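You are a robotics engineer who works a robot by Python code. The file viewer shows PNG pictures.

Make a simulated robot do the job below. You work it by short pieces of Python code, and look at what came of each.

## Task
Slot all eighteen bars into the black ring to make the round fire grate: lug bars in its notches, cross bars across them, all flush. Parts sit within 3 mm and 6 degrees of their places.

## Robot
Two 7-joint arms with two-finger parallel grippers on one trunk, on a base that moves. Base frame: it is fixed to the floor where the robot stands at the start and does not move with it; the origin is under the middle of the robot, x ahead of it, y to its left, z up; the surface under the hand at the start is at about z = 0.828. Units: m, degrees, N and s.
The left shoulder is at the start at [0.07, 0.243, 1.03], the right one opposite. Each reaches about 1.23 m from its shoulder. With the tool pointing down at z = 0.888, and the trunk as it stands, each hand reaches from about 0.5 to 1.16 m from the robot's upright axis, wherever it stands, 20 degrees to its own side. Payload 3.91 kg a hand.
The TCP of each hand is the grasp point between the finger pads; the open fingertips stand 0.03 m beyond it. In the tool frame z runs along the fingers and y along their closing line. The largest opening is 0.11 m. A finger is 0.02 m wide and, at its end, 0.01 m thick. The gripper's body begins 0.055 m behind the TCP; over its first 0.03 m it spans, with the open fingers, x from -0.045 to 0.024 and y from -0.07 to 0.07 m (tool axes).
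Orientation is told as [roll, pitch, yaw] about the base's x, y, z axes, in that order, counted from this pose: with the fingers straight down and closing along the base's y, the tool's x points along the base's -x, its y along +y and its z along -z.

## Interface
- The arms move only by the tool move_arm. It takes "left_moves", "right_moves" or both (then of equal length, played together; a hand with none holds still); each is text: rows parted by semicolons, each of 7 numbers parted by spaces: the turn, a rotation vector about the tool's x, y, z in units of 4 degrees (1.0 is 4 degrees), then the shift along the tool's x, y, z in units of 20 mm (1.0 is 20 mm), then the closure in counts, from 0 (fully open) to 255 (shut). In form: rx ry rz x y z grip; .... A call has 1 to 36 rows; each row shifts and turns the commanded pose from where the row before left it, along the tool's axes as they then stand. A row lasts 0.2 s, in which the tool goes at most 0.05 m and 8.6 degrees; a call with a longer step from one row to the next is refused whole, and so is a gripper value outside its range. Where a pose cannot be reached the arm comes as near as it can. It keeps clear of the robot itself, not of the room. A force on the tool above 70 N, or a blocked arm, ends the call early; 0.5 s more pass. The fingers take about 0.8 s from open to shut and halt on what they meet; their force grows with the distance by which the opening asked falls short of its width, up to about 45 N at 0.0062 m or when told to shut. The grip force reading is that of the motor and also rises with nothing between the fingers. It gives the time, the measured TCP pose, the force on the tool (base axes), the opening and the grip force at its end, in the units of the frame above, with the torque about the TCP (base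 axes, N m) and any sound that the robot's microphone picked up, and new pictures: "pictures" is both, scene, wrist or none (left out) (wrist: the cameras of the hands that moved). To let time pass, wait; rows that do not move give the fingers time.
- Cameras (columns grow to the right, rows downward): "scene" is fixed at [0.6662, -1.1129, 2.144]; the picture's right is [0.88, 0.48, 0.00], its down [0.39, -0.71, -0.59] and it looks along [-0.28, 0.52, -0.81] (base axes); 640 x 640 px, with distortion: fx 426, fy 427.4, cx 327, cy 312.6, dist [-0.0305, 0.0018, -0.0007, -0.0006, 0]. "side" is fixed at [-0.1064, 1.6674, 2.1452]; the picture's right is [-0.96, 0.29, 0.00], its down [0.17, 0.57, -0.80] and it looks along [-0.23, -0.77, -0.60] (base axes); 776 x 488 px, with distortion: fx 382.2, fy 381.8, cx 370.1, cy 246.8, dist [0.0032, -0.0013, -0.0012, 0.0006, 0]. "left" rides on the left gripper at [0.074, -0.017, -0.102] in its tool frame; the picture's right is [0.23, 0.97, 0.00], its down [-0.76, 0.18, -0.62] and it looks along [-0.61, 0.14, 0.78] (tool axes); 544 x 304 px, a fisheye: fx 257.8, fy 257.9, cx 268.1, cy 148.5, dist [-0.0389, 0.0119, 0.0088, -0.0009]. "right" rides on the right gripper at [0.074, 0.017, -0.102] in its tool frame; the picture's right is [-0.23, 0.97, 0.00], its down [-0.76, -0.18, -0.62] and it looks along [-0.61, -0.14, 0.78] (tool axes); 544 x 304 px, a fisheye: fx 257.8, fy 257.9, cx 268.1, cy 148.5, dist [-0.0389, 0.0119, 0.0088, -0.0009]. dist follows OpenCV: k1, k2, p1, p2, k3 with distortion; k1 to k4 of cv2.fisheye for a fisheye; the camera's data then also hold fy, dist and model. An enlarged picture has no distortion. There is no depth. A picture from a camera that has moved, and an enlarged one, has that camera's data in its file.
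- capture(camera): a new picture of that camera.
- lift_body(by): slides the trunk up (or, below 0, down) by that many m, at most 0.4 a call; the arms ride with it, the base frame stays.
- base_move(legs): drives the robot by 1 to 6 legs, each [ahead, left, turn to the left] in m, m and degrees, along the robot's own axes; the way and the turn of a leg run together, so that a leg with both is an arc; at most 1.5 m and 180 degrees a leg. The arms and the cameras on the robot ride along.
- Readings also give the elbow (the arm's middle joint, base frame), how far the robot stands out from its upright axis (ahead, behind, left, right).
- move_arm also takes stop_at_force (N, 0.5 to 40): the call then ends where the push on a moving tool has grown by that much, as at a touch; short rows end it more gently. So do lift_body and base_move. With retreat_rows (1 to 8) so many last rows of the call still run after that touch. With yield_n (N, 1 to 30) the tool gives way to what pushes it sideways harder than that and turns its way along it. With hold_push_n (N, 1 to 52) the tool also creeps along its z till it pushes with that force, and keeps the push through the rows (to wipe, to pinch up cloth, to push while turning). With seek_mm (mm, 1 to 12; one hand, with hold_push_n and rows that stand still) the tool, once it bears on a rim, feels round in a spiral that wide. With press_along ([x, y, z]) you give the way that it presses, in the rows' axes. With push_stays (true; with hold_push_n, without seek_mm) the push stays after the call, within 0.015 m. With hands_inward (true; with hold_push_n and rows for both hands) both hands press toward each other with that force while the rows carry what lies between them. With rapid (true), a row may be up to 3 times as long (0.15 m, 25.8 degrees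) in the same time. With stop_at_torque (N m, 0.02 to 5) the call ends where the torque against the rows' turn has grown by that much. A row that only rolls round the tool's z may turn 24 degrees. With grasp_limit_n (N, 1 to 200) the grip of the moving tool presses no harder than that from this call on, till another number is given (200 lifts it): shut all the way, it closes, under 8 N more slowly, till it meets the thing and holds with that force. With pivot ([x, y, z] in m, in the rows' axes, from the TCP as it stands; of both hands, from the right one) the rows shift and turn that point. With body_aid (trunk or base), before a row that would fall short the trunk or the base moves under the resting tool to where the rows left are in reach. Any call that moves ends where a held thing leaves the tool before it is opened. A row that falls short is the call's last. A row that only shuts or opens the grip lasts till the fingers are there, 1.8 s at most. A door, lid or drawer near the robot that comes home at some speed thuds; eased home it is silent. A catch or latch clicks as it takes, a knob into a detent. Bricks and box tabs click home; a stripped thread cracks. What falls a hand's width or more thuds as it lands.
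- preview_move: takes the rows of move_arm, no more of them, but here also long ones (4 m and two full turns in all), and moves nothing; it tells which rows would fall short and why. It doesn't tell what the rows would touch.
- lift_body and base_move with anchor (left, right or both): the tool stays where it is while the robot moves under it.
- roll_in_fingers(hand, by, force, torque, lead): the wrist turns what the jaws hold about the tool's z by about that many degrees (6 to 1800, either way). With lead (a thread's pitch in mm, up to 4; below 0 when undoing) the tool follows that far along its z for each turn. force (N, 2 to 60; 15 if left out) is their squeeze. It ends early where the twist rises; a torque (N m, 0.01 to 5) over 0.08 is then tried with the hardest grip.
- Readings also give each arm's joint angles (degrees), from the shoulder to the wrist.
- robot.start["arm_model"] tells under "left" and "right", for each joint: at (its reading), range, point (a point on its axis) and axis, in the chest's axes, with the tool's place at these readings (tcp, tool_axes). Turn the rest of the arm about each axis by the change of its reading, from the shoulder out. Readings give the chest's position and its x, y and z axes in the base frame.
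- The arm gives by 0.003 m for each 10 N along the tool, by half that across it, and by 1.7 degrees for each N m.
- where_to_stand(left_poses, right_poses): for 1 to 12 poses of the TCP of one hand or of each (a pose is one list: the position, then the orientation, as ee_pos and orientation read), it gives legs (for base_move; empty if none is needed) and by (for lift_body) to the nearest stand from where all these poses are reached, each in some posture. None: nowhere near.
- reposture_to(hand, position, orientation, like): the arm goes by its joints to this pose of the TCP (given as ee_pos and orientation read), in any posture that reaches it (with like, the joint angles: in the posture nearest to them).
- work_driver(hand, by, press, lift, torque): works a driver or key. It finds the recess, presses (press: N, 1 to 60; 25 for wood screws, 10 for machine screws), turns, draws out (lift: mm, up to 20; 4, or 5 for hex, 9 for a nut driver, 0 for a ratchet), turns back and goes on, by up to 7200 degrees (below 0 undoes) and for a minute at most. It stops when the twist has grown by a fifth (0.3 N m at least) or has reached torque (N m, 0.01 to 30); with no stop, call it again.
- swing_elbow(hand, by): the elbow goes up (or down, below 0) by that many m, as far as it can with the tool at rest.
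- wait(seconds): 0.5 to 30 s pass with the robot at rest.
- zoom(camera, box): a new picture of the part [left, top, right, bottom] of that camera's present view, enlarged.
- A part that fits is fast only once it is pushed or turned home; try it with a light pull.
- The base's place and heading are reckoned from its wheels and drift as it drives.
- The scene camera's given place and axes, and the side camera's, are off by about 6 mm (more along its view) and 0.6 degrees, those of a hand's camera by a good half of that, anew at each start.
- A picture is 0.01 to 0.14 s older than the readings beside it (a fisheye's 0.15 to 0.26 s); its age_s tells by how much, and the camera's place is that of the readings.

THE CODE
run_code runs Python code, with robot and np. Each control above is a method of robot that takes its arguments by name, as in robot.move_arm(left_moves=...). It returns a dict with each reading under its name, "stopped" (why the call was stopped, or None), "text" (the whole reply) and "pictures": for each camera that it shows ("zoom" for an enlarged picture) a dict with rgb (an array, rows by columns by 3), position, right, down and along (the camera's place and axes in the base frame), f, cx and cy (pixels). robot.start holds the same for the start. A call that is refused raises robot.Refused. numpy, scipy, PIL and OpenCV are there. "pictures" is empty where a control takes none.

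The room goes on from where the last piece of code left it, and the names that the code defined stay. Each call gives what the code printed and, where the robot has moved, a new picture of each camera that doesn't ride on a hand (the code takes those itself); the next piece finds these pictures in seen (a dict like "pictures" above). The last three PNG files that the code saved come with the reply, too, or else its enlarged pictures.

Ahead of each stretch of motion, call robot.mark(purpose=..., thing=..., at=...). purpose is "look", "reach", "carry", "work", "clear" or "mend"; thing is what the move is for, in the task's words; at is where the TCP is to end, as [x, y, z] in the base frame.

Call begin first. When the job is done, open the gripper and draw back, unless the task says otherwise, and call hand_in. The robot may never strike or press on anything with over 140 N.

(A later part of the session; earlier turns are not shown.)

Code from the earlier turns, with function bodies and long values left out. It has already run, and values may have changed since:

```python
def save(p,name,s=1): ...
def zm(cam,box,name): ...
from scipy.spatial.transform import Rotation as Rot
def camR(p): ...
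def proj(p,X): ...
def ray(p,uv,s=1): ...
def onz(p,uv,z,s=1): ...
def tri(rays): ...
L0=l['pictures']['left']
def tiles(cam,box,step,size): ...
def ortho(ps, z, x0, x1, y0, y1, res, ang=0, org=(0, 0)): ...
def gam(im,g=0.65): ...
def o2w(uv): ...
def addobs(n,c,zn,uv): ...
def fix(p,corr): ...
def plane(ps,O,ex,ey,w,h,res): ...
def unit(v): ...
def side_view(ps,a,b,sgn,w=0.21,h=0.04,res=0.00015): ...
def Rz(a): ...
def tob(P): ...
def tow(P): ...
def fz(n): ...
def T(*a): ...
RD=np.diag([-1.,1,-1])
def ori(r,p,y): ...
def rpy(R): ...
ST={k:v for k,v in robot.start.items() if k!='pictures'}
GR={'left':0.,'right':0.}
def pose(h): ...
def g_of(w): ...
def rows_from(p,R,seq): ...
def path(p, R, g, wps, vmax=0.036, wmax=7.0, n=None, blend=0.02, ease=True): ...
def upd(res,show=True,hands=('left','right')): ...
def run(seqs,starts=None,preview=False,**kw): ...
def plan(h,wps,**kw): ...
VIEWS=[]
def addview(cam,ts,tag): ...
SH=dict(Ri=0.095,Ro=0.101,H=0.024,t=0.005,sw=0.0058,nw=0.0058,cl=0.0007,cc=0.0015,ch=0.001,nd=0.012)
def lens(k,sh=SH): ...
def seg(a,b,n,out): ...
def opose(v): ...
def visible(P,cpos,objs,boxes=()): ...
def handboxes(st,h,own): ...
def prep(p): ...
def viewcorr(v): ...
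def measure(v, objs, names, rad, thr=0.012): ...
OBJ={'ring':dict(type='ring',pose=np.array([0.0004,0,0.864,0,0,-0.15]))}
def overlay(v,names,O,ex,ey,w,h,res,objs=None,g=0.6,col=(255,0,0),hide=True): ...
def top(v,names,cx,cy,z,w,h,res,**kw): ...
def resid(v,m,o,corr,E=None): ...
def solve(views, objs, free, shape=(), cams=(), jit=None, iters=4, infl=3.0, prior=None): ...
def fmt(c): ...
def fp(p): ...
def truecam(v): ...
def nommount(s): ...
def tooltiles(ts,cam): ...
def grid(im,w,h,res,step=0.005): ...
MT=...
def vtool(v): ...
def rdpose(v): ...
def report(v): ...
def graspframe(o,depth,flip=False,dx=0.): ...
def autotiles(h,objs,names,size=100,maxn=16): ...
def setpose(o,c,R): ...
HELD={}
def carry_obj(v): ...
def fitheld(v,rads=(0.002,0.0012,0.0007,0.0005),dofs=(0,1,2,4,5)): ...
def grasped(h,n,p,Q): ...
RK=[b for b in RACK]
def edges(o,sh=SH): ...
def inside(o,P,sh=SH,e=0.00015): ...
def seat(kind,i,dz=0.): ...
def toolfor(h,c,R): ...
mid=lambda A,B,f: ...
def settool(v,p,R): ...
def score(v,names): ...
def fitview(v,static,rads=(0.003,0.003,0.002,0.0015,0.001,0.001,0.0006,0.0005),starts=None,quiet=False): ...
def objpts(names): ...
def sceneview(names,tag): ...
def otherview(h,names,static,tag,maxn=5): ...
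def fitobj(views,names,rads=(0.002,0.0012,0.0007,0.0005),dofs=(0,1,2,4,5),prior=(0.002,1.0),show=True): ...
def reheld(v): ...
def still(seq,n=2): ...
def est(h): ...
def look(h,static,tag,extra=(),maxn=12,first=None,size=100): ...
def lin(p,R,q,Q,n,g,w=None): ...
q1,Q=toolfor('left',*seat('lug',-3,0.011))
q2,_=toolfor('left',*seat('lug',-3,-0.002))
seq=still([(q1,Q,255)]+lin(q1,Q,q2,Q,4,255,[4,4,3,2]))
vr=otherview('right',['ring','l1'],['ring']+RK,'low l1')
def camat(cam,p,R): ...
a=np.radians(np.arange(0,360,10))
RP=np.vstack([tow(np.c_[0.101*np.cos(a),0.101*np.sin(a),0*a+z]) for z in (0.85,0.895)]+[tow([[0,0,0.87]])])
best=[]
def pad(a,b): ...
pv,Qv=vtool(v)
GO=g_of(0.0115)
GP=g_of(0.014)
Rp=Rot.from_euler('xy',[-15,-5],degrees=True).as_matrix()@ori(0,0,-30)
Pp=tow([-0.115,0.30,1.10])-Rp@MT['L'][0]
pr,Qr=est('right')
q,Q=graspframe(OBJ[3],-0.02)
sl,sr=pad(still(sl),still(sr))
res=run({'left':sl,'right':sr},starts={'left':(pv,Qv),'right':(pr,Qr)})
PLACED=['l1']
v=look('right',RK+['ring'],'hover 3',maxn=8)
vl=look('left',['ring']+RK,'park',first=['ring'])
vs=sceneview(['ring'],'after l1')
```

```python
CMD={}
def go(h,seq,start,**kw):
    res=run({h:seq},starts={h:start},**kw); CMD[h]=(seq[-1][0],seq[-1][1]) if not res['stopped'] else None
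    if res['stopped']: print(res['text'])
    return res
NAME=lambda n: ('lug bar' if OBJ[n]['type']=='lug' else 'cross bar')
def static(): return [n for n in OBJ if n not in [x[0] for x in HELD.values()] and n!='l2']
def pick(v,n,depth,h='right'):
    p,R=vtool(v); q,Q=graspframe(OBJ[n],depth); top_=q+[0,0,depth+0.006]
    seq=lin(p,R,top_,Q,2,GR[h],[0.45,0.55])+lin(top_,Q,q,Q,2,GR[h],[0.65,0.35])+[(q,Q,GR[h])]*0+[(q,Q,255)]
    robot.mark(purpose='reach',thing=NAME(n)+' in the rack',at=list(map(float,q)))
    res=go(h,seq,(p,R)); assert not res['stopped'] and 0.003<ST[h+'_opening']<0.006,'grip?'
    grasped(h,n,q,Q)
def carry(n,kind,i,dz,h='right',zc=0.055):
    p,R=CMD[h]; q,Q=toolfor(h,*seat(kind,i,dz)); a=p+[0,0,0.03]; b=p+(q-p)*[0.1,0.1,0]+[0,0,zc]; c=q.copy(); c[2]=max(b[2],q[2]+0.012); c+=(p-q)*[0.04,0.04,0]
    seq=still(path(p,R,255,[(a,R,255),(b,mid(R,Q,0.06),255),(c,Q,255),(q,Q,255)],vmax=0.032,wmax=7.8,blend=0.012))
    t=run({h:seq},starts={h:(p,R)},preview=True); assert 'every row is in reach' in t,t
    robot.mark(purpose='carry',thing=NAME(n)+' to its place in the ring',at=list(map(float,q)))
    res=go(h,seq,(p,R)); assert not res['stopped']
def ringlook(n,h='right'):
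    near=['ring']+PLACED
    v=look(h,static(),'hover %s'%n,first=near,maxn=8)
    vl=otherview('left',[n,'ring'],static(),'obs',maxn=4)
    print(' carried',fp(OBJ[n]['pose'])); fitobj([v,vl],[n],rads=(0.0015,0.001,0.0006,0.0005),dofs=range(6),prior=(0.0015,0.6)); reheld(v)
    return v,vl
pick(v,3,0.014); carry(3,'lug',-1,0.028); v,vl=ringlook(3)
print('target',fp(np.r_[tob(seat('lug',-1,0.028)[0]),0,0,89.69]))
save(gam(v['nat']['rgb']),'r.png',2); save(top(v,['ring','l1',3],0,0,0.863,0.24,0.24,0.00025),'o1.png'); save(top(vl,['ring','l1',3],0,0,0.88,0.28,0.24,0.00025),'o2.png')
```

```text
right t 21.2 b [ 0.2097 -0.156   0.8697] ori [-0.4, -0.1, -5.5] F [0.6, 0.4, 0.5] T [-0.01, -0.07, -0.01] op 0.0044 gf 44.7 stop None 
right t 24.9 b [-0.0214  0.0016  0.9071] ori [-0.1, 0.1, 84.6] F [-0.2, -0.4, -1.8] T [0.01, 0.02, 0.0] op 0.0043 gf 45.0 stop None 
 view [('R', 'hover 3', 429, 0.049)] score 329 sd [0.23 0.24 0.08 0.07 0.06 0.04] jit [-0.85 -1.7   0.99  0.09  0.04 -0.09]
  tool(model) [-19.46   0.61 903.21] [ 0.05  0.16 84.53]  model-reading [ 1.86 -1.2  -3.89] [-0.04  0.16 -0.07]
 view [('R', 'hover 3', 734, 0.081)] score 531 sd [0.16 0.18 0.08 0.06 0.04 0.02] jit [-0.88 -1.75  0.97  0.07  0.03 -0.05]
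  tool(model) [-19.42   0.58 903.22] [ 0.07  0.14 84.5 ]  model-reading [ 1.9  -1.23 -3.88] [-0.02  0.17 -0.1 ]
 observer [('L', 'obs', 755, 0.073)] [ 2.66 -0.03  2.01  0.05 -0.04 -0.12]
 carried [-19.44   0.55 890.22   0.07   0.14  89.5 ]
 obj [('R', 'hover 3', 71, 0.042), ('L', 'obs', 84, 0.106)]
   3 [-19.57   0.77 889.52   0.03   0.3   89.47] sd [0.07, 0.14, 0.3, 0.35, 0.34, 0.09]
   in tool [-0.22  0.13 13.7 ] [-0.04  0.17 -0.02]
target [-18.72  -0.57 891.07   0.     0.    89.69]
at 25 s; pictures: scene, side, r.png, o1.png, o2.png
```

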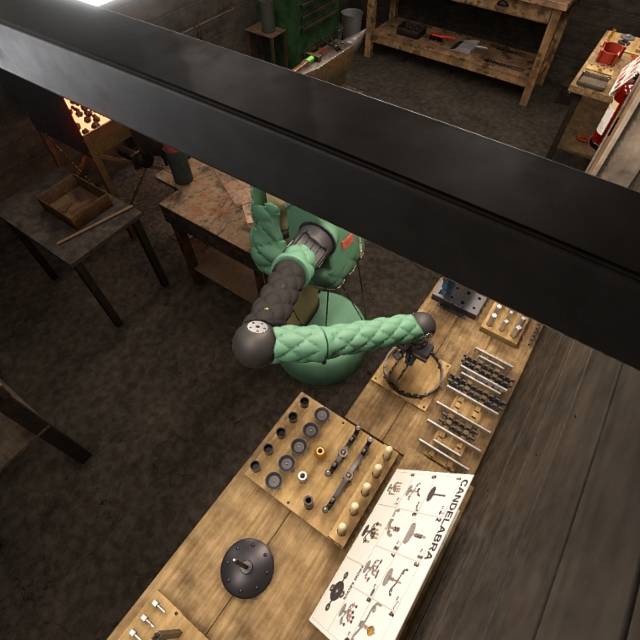

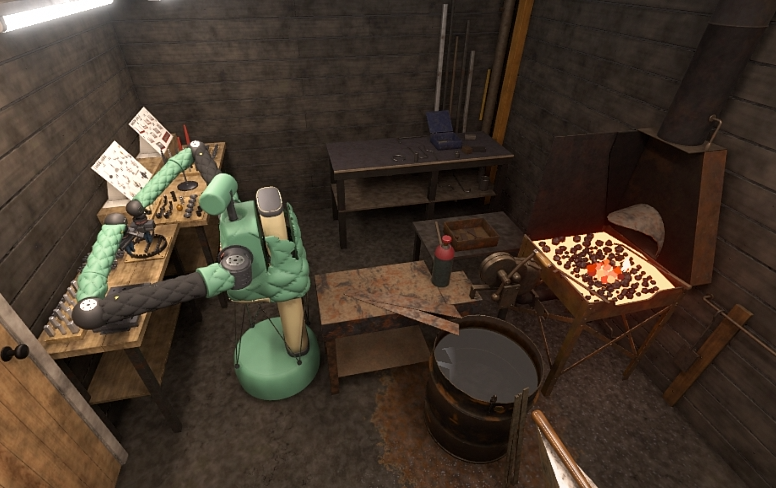

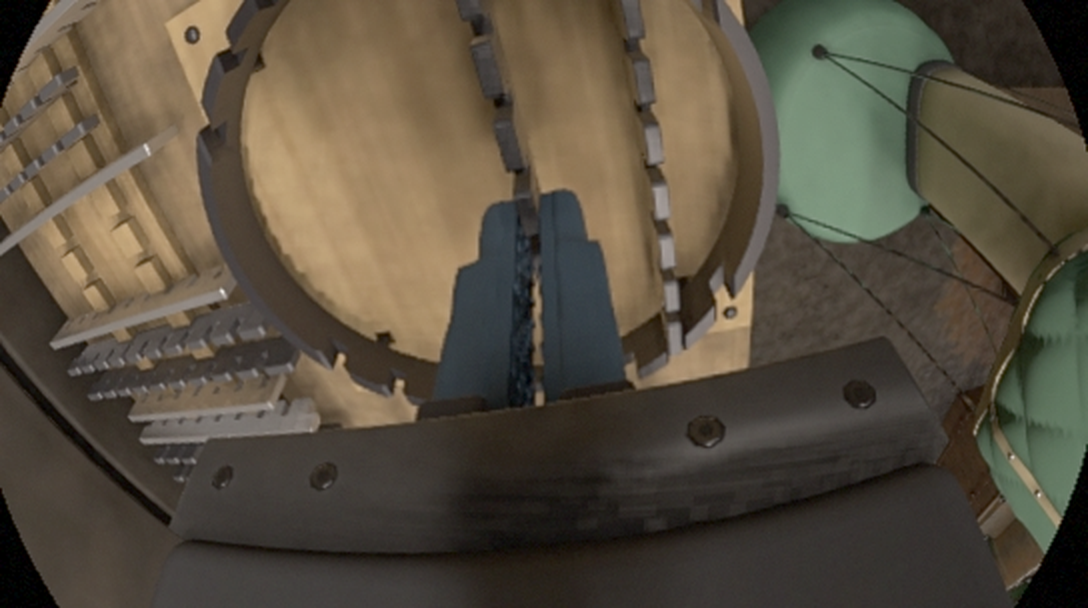

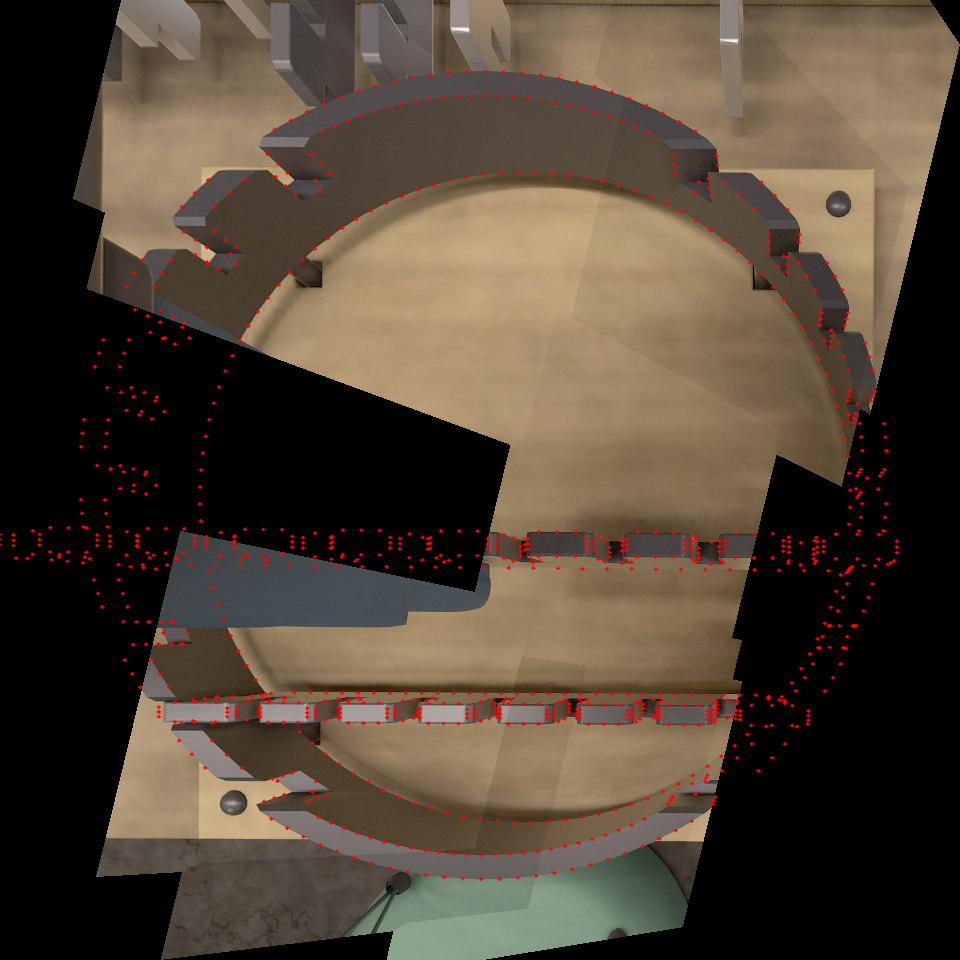

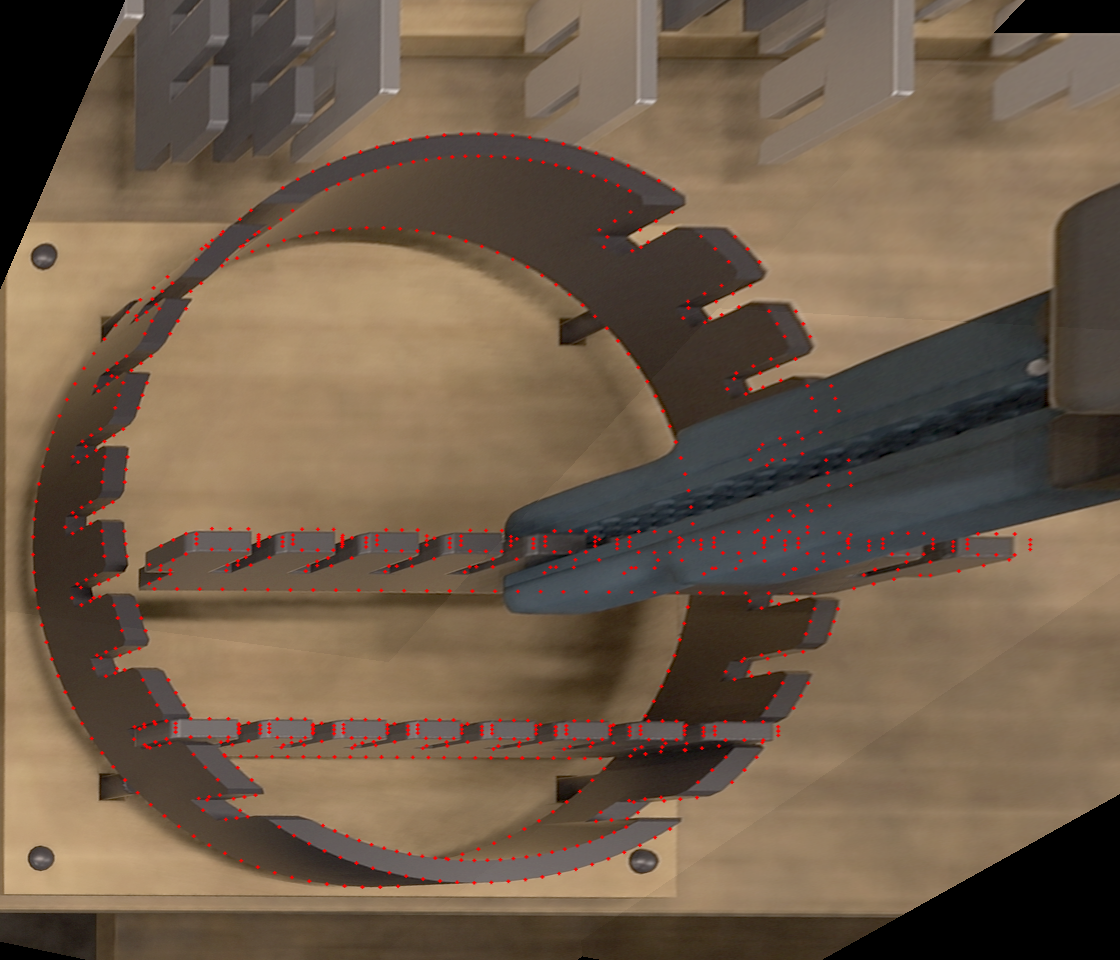

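```python
for k in range(5):
    a,b,c=lens(k); SH[f'lo{k}']=a-0.0004; SH[f'li{k}']=b; SH[f'lc{k}']=c
def lens(k,sh=SH): return sh[f'lo{k}'],sh[f'li{k}'],sh[f'lc{k}']
import copy
OBJ0=copy.deepcopy(OBJ); OBJ0[3]['pose']=np.array([213.49,-157.73,853.28,0,0,-300])/1000; OBJ0['l1']['pose']=np.array([5.09,231.78,844.46,0,0,-5010])/1000
VV=VIEWS[:4]+[w for w in VIEWS if w['tag']=='hover 3'][:1]
free={n:[0,1,2,5] for n in OBJ0 if n not in('ring',)}
for rad in (0.0012,0.0008,0.0005):
    for w in VV: w['M']=measure(w,OBJ0,[n for n in OBJ0 if n!='l1' or w is not VV[-1]],rad)
    stats,sd=solve(VV,OBJ0,free,shape=[f'{a}{k}' for a in('lo','li','lc') for k in range(5)]+['ch','sw','t'],jit=(0.003,0.5),iters=2)
print(stats); print({k:round(float(v*1000),2) for k,v in SH.items()})
for n in OBJ0: print(n,fp(OBJ0[n]['pose']))
for n in RK:
    if n!=3: OBJ[n]['pose']=OBJ0[n]['pose'].copy()
def oscore(views,n):
    return [round(score(w,[n])) for w in views]
p0=OBJ[3]['pose'].copy()
for dp in (0,-0.7,-1.4,0.7):
    OBJ[3]['pose']=p0+[0,0,0,0,dp,0]; fitobj([v,vl],[3],rads=(0.0015,0.001,0.0006,0.0005),dofs=range(6),prior=(0.0015,0.6)); print(oscore([v,vl],3))
```

```text
[('S', 'start', 3828, 0.12), ('L', 'start', 2783, 0.104), ('R', 'start', 2128, 0.112), ('L', 'hover1', 753, 0.109), ('R', 'hover 3', 1693, 0.097)]
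{'Ri': 94.9, 'Ro': 100.92, 'H': 23.83, 't': 4.98, 'sw': 5.82, 'nw': 5.85, 'cl': 0.35, 'cc': 0.97, 'ch': 1.34, 'nd': 11.99, 'lo0': 101.01, 'li0': 94.61, 'lc0': 93.84, 'lo1': 98.98, 'li1': 91.8, 'lc1': 91.22, 'lo2': 92.75, 'li2': 84.49, 'lc2': 83.85, 'lo3': 81.04, 'li3': 70.9, 'lc3': 70.46, 'lo4': 61.58, 'li4': 46.6, 'lc4': 45.95}
ring [  1.29  -0.72 863.08  -0.08  -0.01  -0.31]
1 [ 213.18 -205.76  853.47    0.      0.     -0.33]
2 [ 213.29 -181.79  853.57    0.      0.     -0.36]
3 [ 213.45 -157.78  853.43    0.      0.     -0.33]
4 [ 213.55 -133.85  853.52    0.      0.     -0.33]
5 [ 213.65 -109.78  853.47    0.      0.     -0.39]
6 [213.74 -85.83 853.43   0.     0.    -0.35]
7 [213.88 -61.87 853.25   0.     0.    -0.34]
10 [214.29  10.11 853.12   0.     0.    -0.35]
11 [214.54  34.08 853.19   0.     0.    -0.32]
12 [214.7   58.08 853.07   0.     0.    -0.31]
13 [214.73  82.1  852.97   0.     0.    -0.31]
14 [214.91 106.09 852.98   0.     0.    -0.33]
15 [215.11 130.06 853.     0.     0.    -0.3 ]
16 [215.12 154.04 853.     0.     0.    -0.36]
17 [215.12 178.12 852.85   0.     0.    -0.33]
18 [215.36 202.11 852.72   0.     0.    -0.32]
l1 [  5.07 231.68 844.68   0.     0.    -4.98]
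 obj [('R', 'hover 3', 71, 0.036), ('L', 'obs', 124, 0.063)]
   3 [-19.51   1.04 888.39  -0.14   0.34  89.55] sd [0.07, 0.09, 0.17, 0.3, 0.22, 0.07]
[59, 98]
 obj [('R', 'hover 3', 71, 0.038), ('L', 'obs', 124, 0.064)]
   3 [-19.51   1.05 888.37  -0.14   0.31  89.56] sd [0.07, 0.09, 0.17, 0.3, 0.22, 0.07]
[59, 97]
 obj [('R', 'hover 3', 71, 0.048), ('L', 'obs', 82, 0.124)]
   3 [-19.51   0.99 888.9    0.15  -0.51  89.62] sd [0.07, 0.13, 0.29, 0.34, 0.31, 0.08]
[53, 46]
 obj [('R', 'hover 3', 71, 0.038), ('L', 'obs', 124, 0.064)]
   3 [-19.51   1.04 888.41  -0.15   0.35  89.55] sd [0.07, 0.09, 0.17, 0.3, 0.22, 0.07]
[59, 98]
at 25 s; pictures: none, as the robot has not moved
```

```python
def fitbest(views,n,dzs=(0,-0.0015,0.0015),prior=(0.0015,0.6)):
    p0=OBJ[n]['pose'].copy(); best=None
    for dz in dzs:
        OBJ[n]['pose']=p0+[0,0,dz,0,0,0]; fitobj(views,[n],rads=(0.0015,0.001,0.0006,0.0005),dofs=range(6),prior=prior,show=False); s=oscore(views,n)
        if best is None or sum(s)>sum(best[0]): best=(s,OBJ[n]['pose'].copy())
    OBJ[n]['pose']=best[1]; fitobj(views,[n],rads=(0.0005,),dofs=range(6),prior=prior); print('   score',best[0])
def ringlook(n,h='right'):
    v=look(h,static(),'ring %s'%n,first=['ring']+PLACED,maxn=7)
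    vl=otherview('left',[n,'ring'],static(),'obs',maxn=4)
    print(' carried',fp(OBJ[n]['pose'])); fitbest([v,vl],n); reheld(v)
    return v,vl
def insert_lug(v,n,i,h='right',off=(0,0,0)):
    p,R=vtool(v); off=np.array(off); dz0=OBJ[n]['pose'][2]-OBJ['ring']['pose'][2]
    q1,Q=toolfor(h,*seat('lug',i,min(dz0-0.0005,0.026))); q2,_=toolfor(h,*seat('lug',i,-0.002)); q1+=off; q2+=off
    seq=still([(q1,Q,255)]+lin(q1,Q,q2,Q,7,255,[2.5,4.5,5,5,5,4,2]))
    robot.mark(purpose='carry',thing='lug bar down into its notches',at=list(map(float,q2)))
    res=go(h,seq,(p,R),stop_at_force=14); print('  mean force',ST.get(h+'_mean force')); return res
fitbest([v,vl],3); reheld(v)
save(top(vl,['ring','l1',3],0,0,0.888,0.28,0.24,0.00025),'o1.png')
res=insert_lug(v,3,-1)
v,vl=ringlook(3); print('seat',fp(np.r_[tob(seat('lug',-1)[0]),0,0,89.69]))
save(top(vl,['ring','l1',3],0,0,0.863,0.28,0.24,0.00025),'o2.png')
```

```text
obj [('R', 'hover 3', 71, 0.034), ('L', 'obs', 124, 0.059)]
   3 [-19.5    1.05 888.36  -0.13   0.3   89.56] sd [0.07, 0.09, 0.17, 0.31, 0.22, 0.07]
   score [60, 99]
   in tool [-0.51  0.07 14.86] [-0.2   0.16  0.06]
right t 27.1 b [-0.021  -0.0003  0.8872] ori [-0.1, -0.4, 84.3] F [0.8, 0.0, 0.3] T [0.13, -0.02, -0.09] op 0.0044 gf 44.8 stop stopped in row 8 (right hand): the force on the tool changed by as much as was asked; the commanded pose now lies on the row's line, as far along as the tool got 
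t: 27.1
left_ee_pos: [0.5774, -0.1124, 1.0141]
left_orientation: [-10.9, -11.6, -29.8]
left_force: [0.5, -0.4, 0.2]
left_ft_torque: [-0.02, -0.01, 0.02]
left_opening: 0.0114
left_gripper_force: 0.1
left_joint angles: [98.3, 24.4, -78.2, 118.8, -82.5, 84.9, -114.8]
left_elbow: [0.5698, 0.431, 1.108]
right_ee_pos: [0.5661, -0.3695, 0.8872]
right_orientation: [-0.1, -0.4, 84.3]
right_force: [0.8, 0.0, 0.3]
right_ft_torque: [0.13, -0.02, -0.09]
right_opening: 0.0044
right_gripper_force: 44.8
right_joint angles: [-31.1, 116.8, 28.2, 130.4, 103.8, -70.6, -32.6]
right_elbow: [0.2334, -0.7165, 1.2363]
right joints allow a turn about the tool's z of: [220.0, -140.0]
trunk travel left (down, up): [-0.475, 0.465]
robot x, y, heading: [0.0011, 0.0017, -0.1]
stands out: [0.664, 0.27, 0.509, 0.819]
chest position: [0.0092, -0.0031, 1.0307]
chest axes: [[1.0, 0.0001, -0.0083], [-0.0001, 1.0, 0.003], [0.0083, -0.003, 1.0]]
stopped in row 8 (right hand): the force on the tool changed by as much as was asked; the commanded pose now lies on the row's line, as far along as the tool got
  mean force [-0.32, -0.08, -1.25]
 view [('R', 'ring 3', 388, 0.049)] score 305 sd [0.21 0.23 0.08 0.08 0.06 0.05] jit [-1.67 -2.7   1.11  0.03  0.12 -0.03]
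  tool(model) [-17.57  -1.29 884.24] [ 0.   -0.49 84.32]  model-reading [ 3.28 -1.26 -2.96] [0.1  0.09 0.02]
 view [('R', 'ring 3', 636, 0.064)] score 481 sd [0.16 0.18 0.07 0.07 0.04 0.03] jit [-1.67 -2.79  1.09 -0.01  0.11 -0.  ]
  tool(model) [-17.55  -1.31 884.24] [ 0.   -0.53 84.29]  model-reading [ 3.3  -1.28 -2.96] [ 0.14  0.09 -0.01]
 observer [('L', 'obs', 705, 0.067)] [ 2.77  0.04  2.71  0.09 -0.05 -0.11]
 carried [-17.62  -0.67 869.39  -0.2   -0.37  89.35]
 obj [('R', 'ring 3', 65, 0.067), ('L', 'obs', 110, 0.091)]
   3 [-17.51  -1.06 869.61  -0.07  -2.87  88.96] sd [0.07, 0.1, 0.19, 0.33, 0.27, 0.08]
   score [40, 71]
   in tool [-0.12 -0.04 14.64] [-0.08 -2.34 -0.33]
seat [-18.71  -0.61 863.07   0.     0.    89.69]
at 27 s; pictures: scene, side, o1.png, o2.png
```

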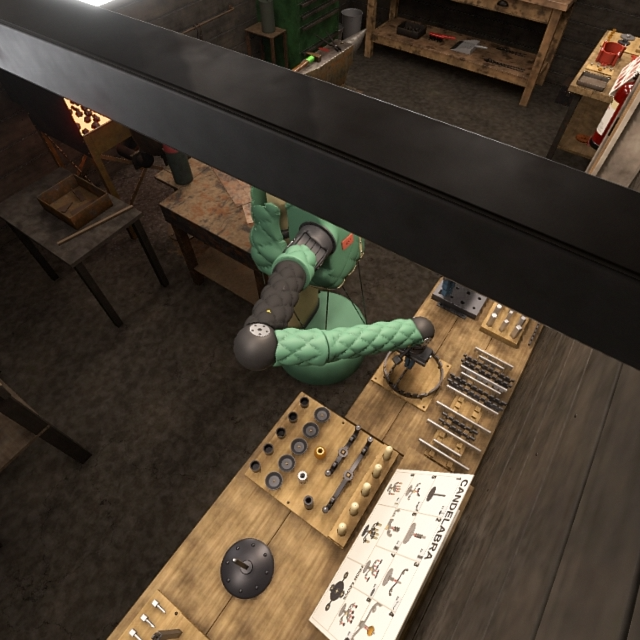

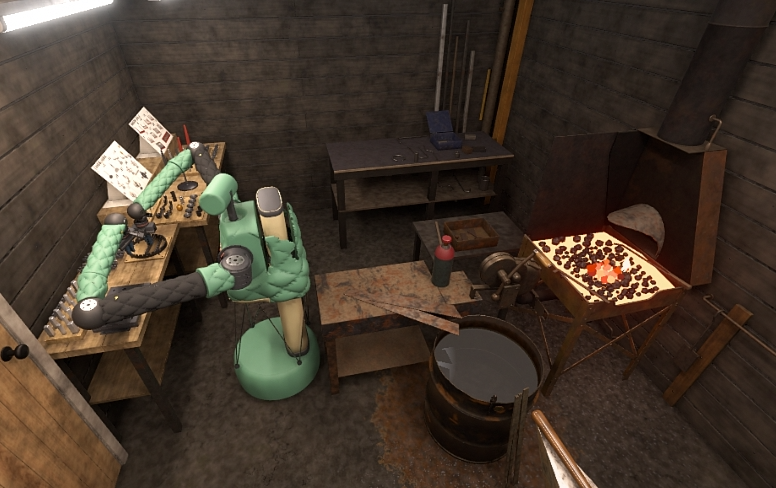

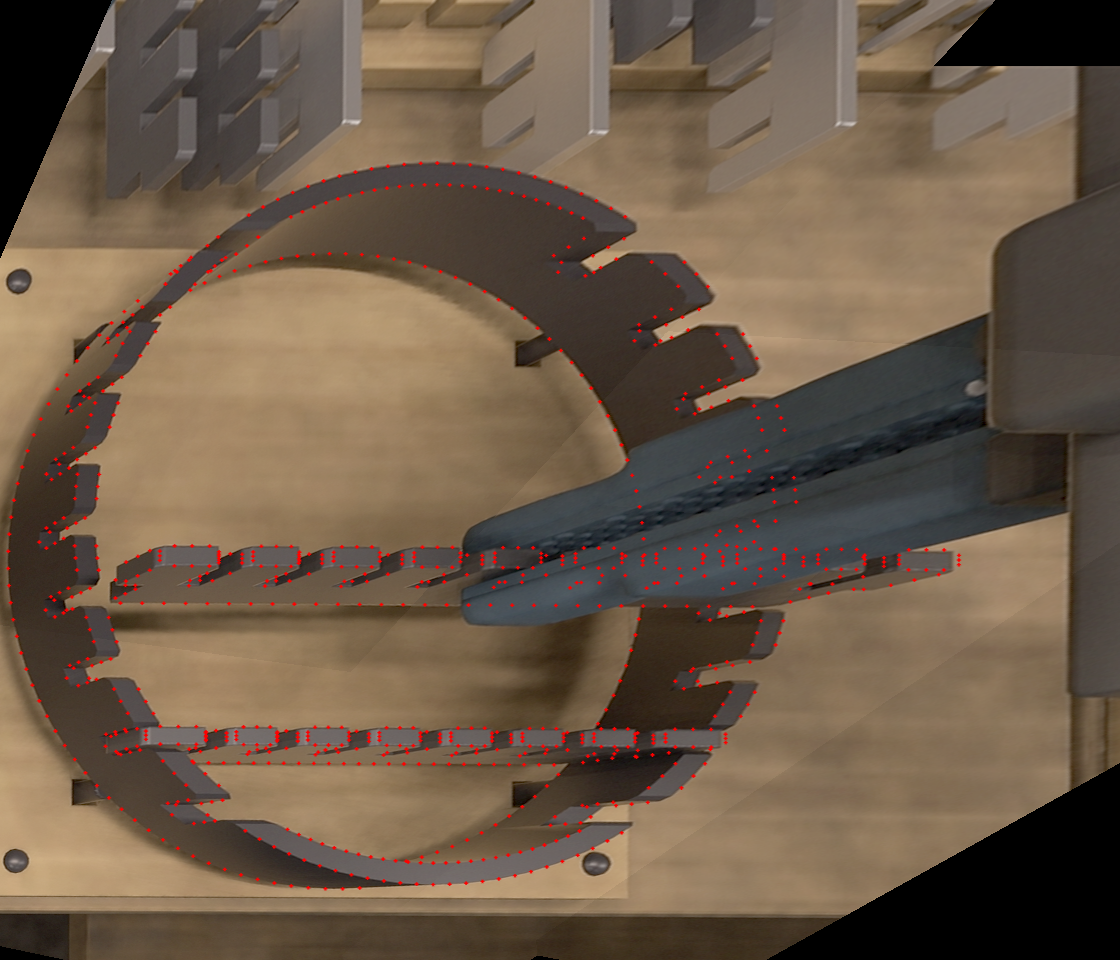

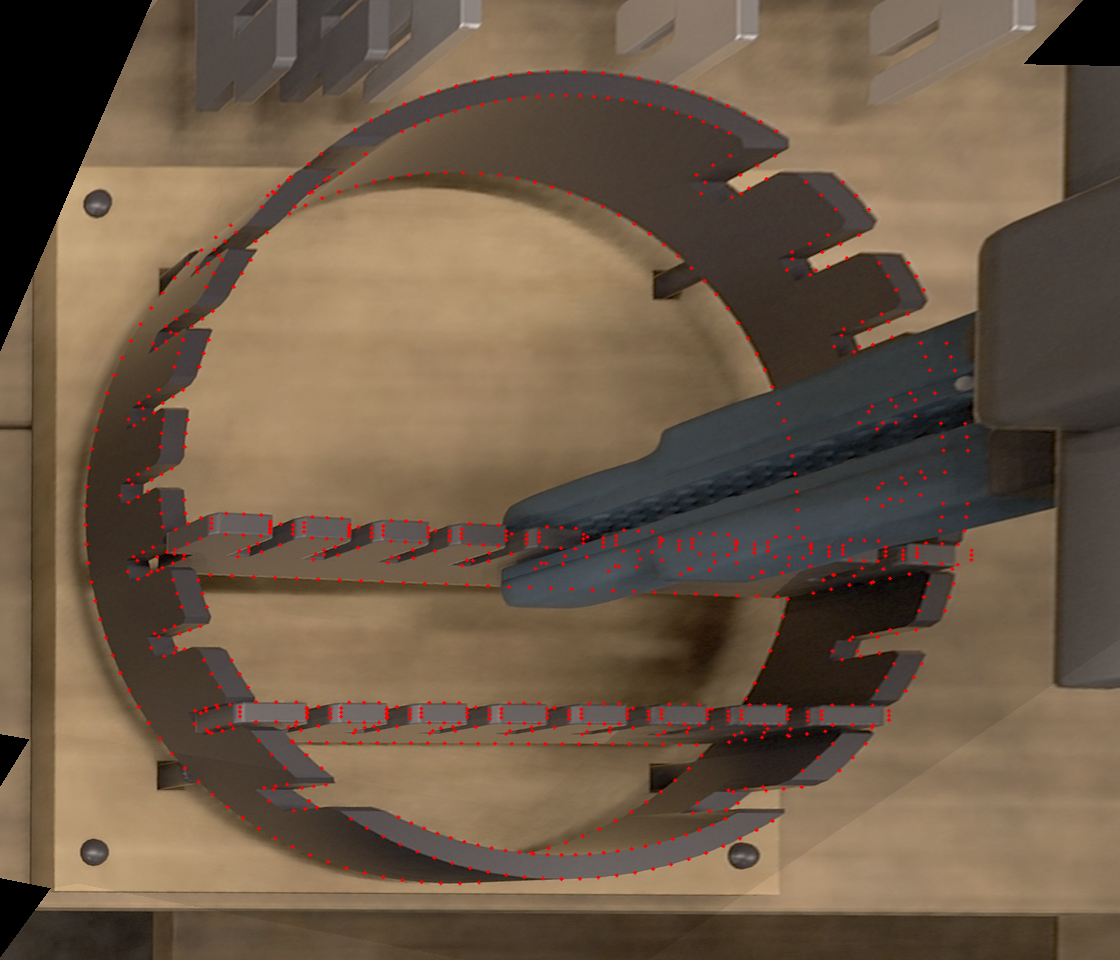

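```python
def level_tool(h,kind,i,dz):
    # tool upright; bar centre and heading brought to the seat, whatever its tilt in the fingers
    n,hc,hR=HELD[h]; c,R=seat(kind,i,dz); e=Rot.from_matrix(RD@hR).as_euler('xyz',degrees=True)
    Q=R@Rz(-e[2])@RD; return c-Q@hc,Q
p,R=vtool(v); q,Q=level_tool('right','lug',-1,0.0082); print(tob(p),tob(q),rpy(R),rpy(Q))
seq=still([(p+[0,0,0.0015],R,255),(q,Q,255)])
robot.mark(purpose='mend',thing='lug bar: line its lug up with the notch',at=list(map(float,q)))
res=go('right',seq,(p,R))
v,vl=ringlook(3)
save(top(vl,['ring','l1',3],0,0,0.863,0.28,0.24,0.00025),'o2.png')
```

```text
[-0.0176 -0.0013  0.8842] [-0.0188 -0.0007  0.8859] [ 0.0032 -0.5319 84.2936] [-0.0102  0.081  85.0231]
right t 28.0 b [-0.0216 -0.0005  0.8867] ori [-0.3, 0.6, 85.2] F [0.7, -1.3, -0.4] T [0.02, -0.04, -0.13] op 0.0044 gf 45.4 stop None 
 view [('R', 'ring 3', 366, 0.048)] score 293 sd [0.22 0.23 0.09 0.08 0.06 0.05] jit [ 0.99 -0.46  1.04  0.06 -0.07 -0.06]
  tool(model) [-19.47  -0.59 885.36] [-0.2   0.68 85.14]  model-reading [ 2.16 -0.29 -1.34] [-0.07  0.1  -0.06]
 view [('R', 'ring 3', 604, 0.06)] score 462 sd [0.17 0.18 0.08 0.07 0.05 0.03] jit [ 0.97 -0.53  1.02  0.04 -0.07 -0.04]
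  tool(model) [-19.45  -0.61 885.37] [-0.2   0.65 85.13]  model-reading [ 2.18 -0.31 -1.33] [-0.04  0.11 -0.08]
 observer [('L', 'obs', 704, 0.068)] [ 2.96 -0.    1.86  0.06 -0.07 -0.12]
 carried [-19.35  -0.65 870.73  -0.28  -1.69  89.8 ]
 obj [('R', 'ring 3', 64, 0.042), ('L', 'obs', 119, 0.057)]
   3 [-19.3   -0.58 870.23  -0.22  -2.51  89.92] sd [0.07, 0.08, 0.17, 0.31, 0.2, 0.07]
   score [55, 103]
   in tool [-0.2  -0.09 15.14] [-0.02 -3.16 -0.21]
at 28 s; pictures: scene, side, o2.png
```

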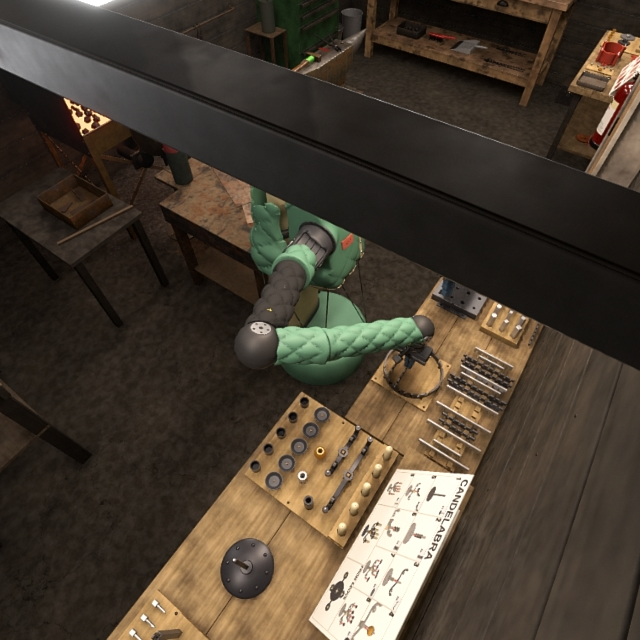

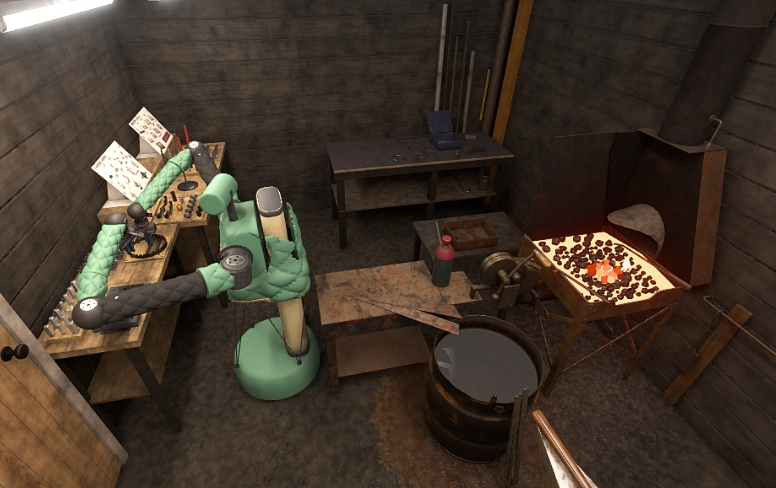

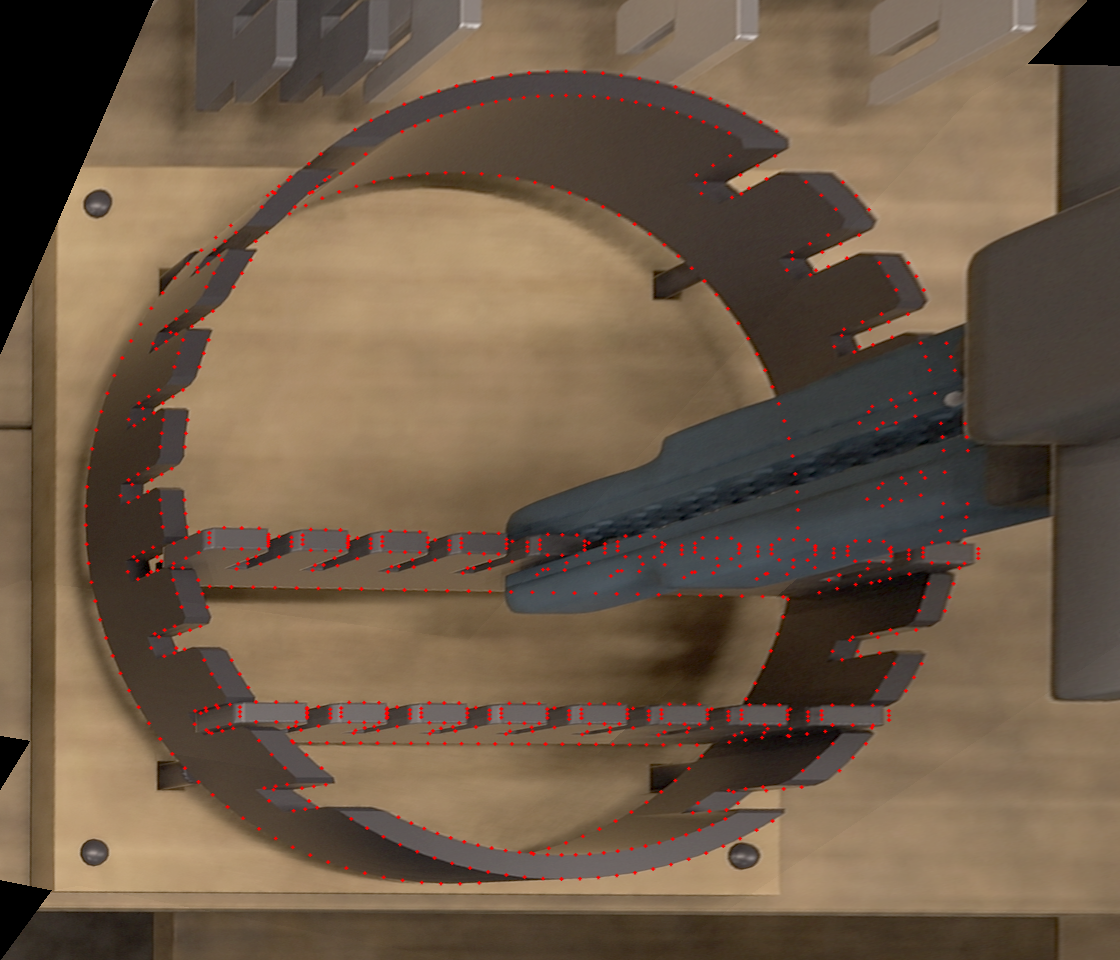

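```python
p,R=vtool(v); q,Q=level_tool('right','lug',-1,-0.0025)
q1=q.copy(); q1[2]=p[2]-0.001
seq=still([(q1,Q,255)]+lin(q1,Q,q,Q,3,255,[3,3,2]))
robot.mark(purpose='carry',thing='lug bar down into its notches',at=list(map(float,q)))
res=go('right',seq,(p,R),stop_at_force=16); print(ST['right_mean force'])
v,vl=ringlook(3); print(tob(q),rpy(Q))
save(top(vl,['ring','l1',3],0,0,0.863,0.28,0.24,0.00025),'o2.png')
```

```text
right t 29.4 b [-0.0211  0.0001  0.8795] ori [-0.1, 0.8, 85.1] F [2.7, -0.4, 3.5] T [-0.27, -0.01, -0.02] op 0.0043 gf 45.3 stop None 
[2.39, -0.26, 4.53]
 view [('R', 'ring 3', 351, 0.05)] score 279 sd [0.22 0.24 0.09 0.09 0.06 0.05] jit [-0.87 -2.36 -1.29  0.02 -0.07 -0.08]
  tool(model) [-19.1   -1.01 878.08] [ 0.07  0.9  85.07]  model-reading [ 1.88 -1.24 -1.42] [-0.09  0.17 -0.03]
 view [('R', 'ring 3', 750, 0.072)] score 554 sd [0.13 0.15 0.08 0.06 0.04 0.02] jit [-1.04 -2.39 -1.33 -0.   -0.01 -0.09]
  tool(model) [-19.06  -1.03 878.13] [ 0.1   0.87 85.11]  model-reading [ 1.93 -1.26 -1.37] [-0.06  0.2   0.01]
 observer [('L', 'obs', 661, 0.074)] [ 2.76  0.22  2.09  0.08 -0.07 -0.09]
 carried [-18.99  -1.06 862.99   0.08  -2.29  89.9 ]
 obj [('R', 'ring 3', 66, 0.038), ('L', 'obs', 119, 0.054)]
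   3 [-18.96  -0.89 863.03   0.15  -0.06  89.84] sd [0.07, 0.09, 0.17, 0.33, 0.22, 0.07]
   score [57, 101]
   in tool [-0.37 -0.12 15.09] [ 0.06 -0.93 -0.27]
[-0.0188 -0.0008  0.8757] [-0.0103  0.081  84.9034]
at 29 s; pictures: scene, side, o2.png
```

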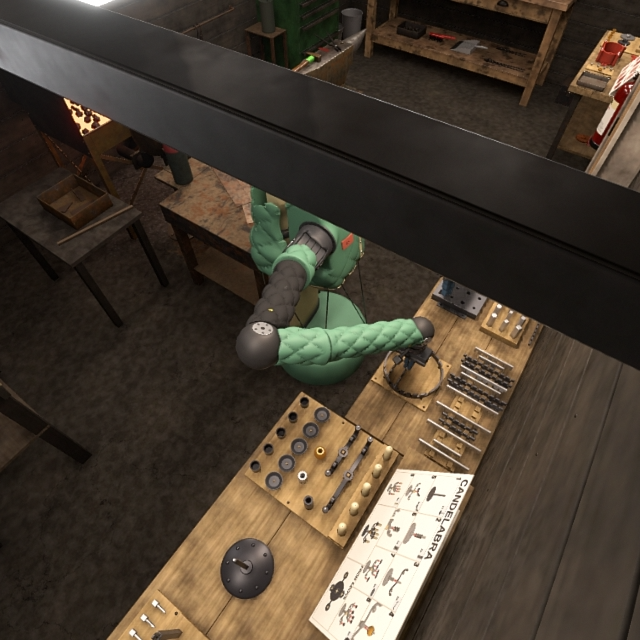

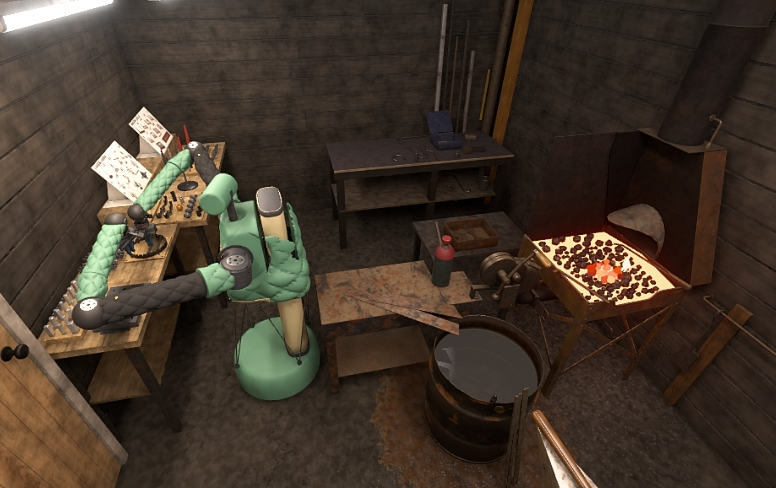

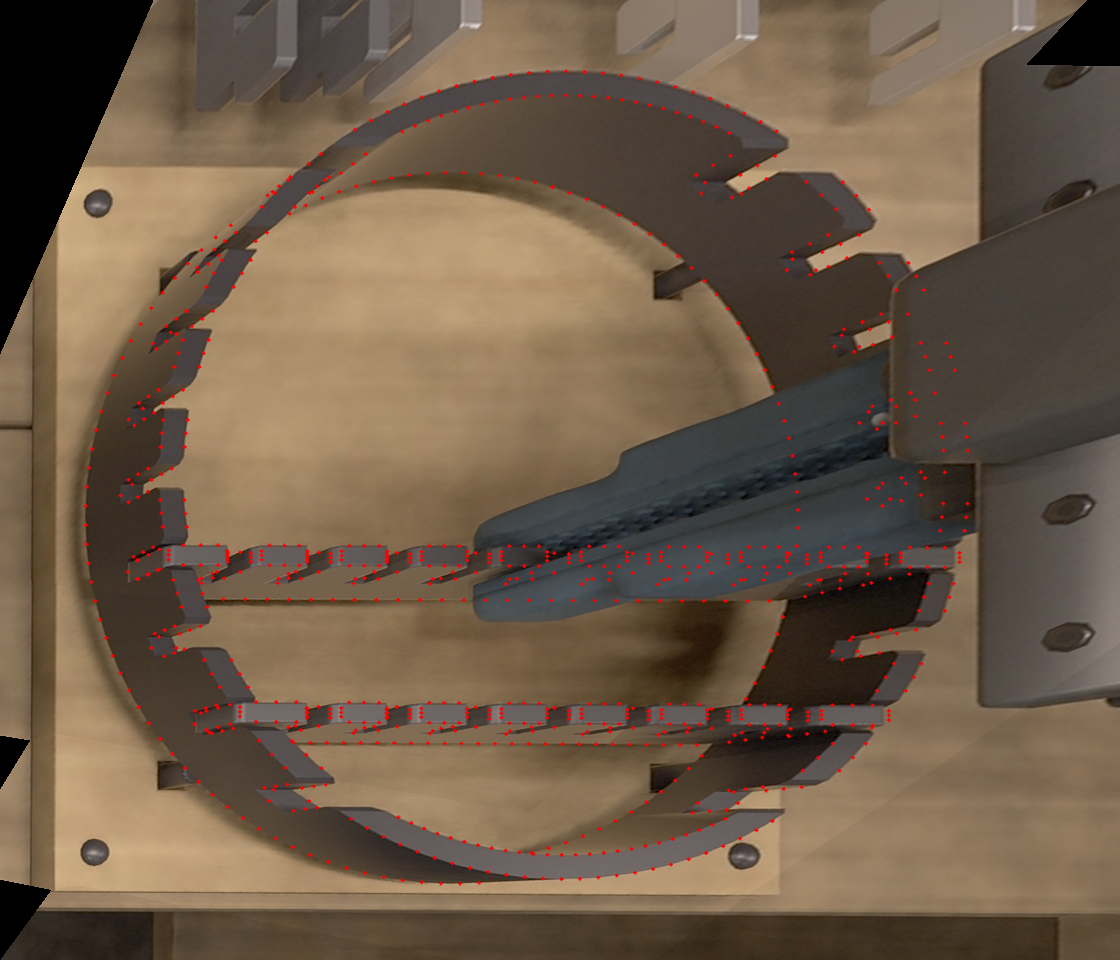

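```python
def release_and_reach(n,h='right',gopen=0.010,shift=(0,0,0),zup=0.034):
    p,R=CMD[h]; name=HELD.pop(h)[0]; PLACED.append(name); g=g_of(gopen); q,Q=graspframe(OBJ[n],-0.016)
    a=p+[0,0,0.022]+np.array(shift); b=p+(q-p)*[0.08,0.08,0]+[0,0,zup+0.006]; c=q+(p-q)*[0.06,0.06,0]; c[2]=max(b[2],q[2]+0.014)
    seq=[(p,R,g)]+still(path(p,R,g,[(a,R,g),(b,mid(R,Q,0.06),g),(c,Q,GP),(q,Q,GP)],vmax=0.034,wmax=8.0,blend=0.012))
    t=run({h:seq},starts={h:(p,R)},preview=True); assert 'every row is in reach' in t,t
    robot.mark(purpose='reach',thing='next '+NAME(n)+' in the rack',at=list(map(float,q)))
    res=go(h,seq,(p,R)); assert not res['stopped']
    inrack=[b for b in RK if b not in PLACED]
    v=look(h,static(),'hover %s'%n,first=inrack if len(inrack)>3 else inrack+['ring']+PLACED,maxn=6); print('  cmd',(tob(q)*1000).round(2),rpy(Q).round(2))
    fitobj([v],[n],rads=(0.0008,0.0005),dofs=(0,1,5),prior=(0.0005,0.2))
    return v
def approach(v,n,kind,i,dz1,dz2,h='right'):
    # sideways correction at the hover height, then down to just above the next engagement
    p,R=vtool(v); q1,Q=toolfor(h,*seat(kind,i,dz1)); q2,_=toolfor(h,*seat(kind,i,dz2))
    seq=still([(q1,Q,255)]+lin(q1,Q,q2,Q,5,255,[1.5,2,3.5,3.5,2]))
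    robot.mark(purpose='carry',thing=NAME(n)+' down to its notches',at=list(map(float,q2)))
    res=go(h,seq,(p,R),stop_at_force=6); return res
def err(n,kind,i):
    c,R=seat(kind,i); o,Ro=opose(OBJ[n]['pose']); d=R.T@(o-c)*1000; e=Rot.from_matrix(R.T@Ro).as_euler('xyz',degrees=True)
    if abs(e[2])>90: e=Rot.from_matrix(R.T@Ro@Rz(180)).as_euler('xyz',degrees=True)
    print('  ERR',n,'along %.2f across %.2f up %.2f roll %.2f pitch %.2f yaw %.2f'%(*d,*e)); return d,e
def push_lug(v,n,i,h='right'):
    p,R=vtool(v); q,Q=toolfor(h,*seat('lug',i,-0.0025)); q1=q.copy(); q1[2]=p[2]-0.0003
    seq=still([(q1,Q,255)]+lin(q1,Q,q,Q,5,255,[1.8,2.2,4.5,4.5,2.5]))
    robot.mark(purpose='carry',thing='lug bar down into its notches',at=list(map(float,q)))
    res=go(h,seq,(p,R),stop_at_force=16); print('  mean force',ST.get(h+'_mean force')); return res
v=release_and_reach(5); pick(v,5,0.012); carry(5,'lug',-4,0.029); v,vl=ringlook(5); err(5,'lug',-4)
save(top(vl,['ring']+PLACED+[5],0,0,0.88,0.28,0.24,0.00025),'o2.png')
```

```text
right t 34.2 b [ 0.2102 -0.1092  0.9015] ori [0.2, 0.2, -4.8] F [0.9, 0.1, -0.3] T [0.0, 0.04, -0.02] op 0.0131 gf 0.1 stop None 
 view [('R', 'hover 5', 1727, 0.107)] score 1277 sd [0.07 0.13 0.07 0.04 0.02 0.02] jit [-1.69  1.01  2.55  0.05 -0.02  0.01]
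  tool(model) [ 214.22 -110.04  898.41] [ 0.26  0.31 -4.87]  model-reading [ 3.92 -1.19 -3.09] [ 0.07  0.1  -0.07]
 view [('R', 'hover 5', 1795, 0.107)] score 1324 sd [0.07 0.13 0.07 0.04 0.02 0.02] jit [-1.71  1.01  2.54  0.06 -0.02  0.02]
  tool(model) [ 214.19 -110.05  898.41] [ 0.27  0.32 -4.87]  model-reading [ 3.89 -1.2  -3.09] [ 0.08  0.11 -0.07]
  cmd [ 213.65 -109.78  896.47] [ 0.    0.   -5.39]
 obj [('R', 'hover 5', 87, 0.081)]
   5 [ 213.69 -109.86  853.47    0.      0.     -0.4 ] sd [0.09, 0.1, 0.16]
right t 35.9 b [ 0.2107 -0.1076  0.8689] ori [-0.4, 0.1, -5.8] F [-0.4, -0.4, -0.6] T [0.0, 0.03, 0.01] op 0.0046 gf 44.8 stop None 
right t 40.4 b [-0.0804  0.0048  0.9054] ori [-0.5, 0.4, 84.3] F [0.0, 0.0, -1.8] T [0.03, 0.03, -0.02] op 0.0045 gf 45.4 stop None 
 view [('R', 'ring 5', 597, 0.064)] score 448 sd [0.16 0.19 0.15 0.06 0.05 0.04] jit [-0.98 -1.86  0.36 -0.01  0.03 -0.01]
  tool(model) [-78.31   3.38 902.58] [-0.21  0.42 84.17]  model-reading [ 1.99 -1.61 -2.82] [ 0.01  0.29 -0.13]
 view [('R', 'ring 5', 1356, 0.093)] score 999 sd [0.08 0.12 0.1  0.03 0.03 0.02] jit [-1.02 -1.84  0.32 -0.01  0.06 -0.04]
  tool(model) [-78.32   3.36 902.61] [-0.21  0.42 84.21]  model-reading [ 1.97 -1.63 -2.79] [ 0.    0.29 -0.09]
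 observer [('L', 'obs', 946, 0.103)] [ 2.66 -0.46  2.09  0.   -0.09 -0.13]
 carried [-78.27   3.25 887.61  -0.21   0.42  89.21]
 obj [('R', 'ring 5', 66, 0.039), ('L', 'obs', 68, 0.07)]
   5 [-78.26   3.49 888.25  -0.55   0.36  89.09] sd [0.08, 0.12, 0.2, 0.28, 0.4, 0.1]
   score [55, 56]
   in tool [-0.24 -0.01 14.36] [-0.34 -0.06 -0.12]
  ERR 5 along 3.75 across -0.44 up 25.19 roll -0.54 pitch 0.28 yaw -0.60
at 40 s; pictures: scene, side, o2.png
```

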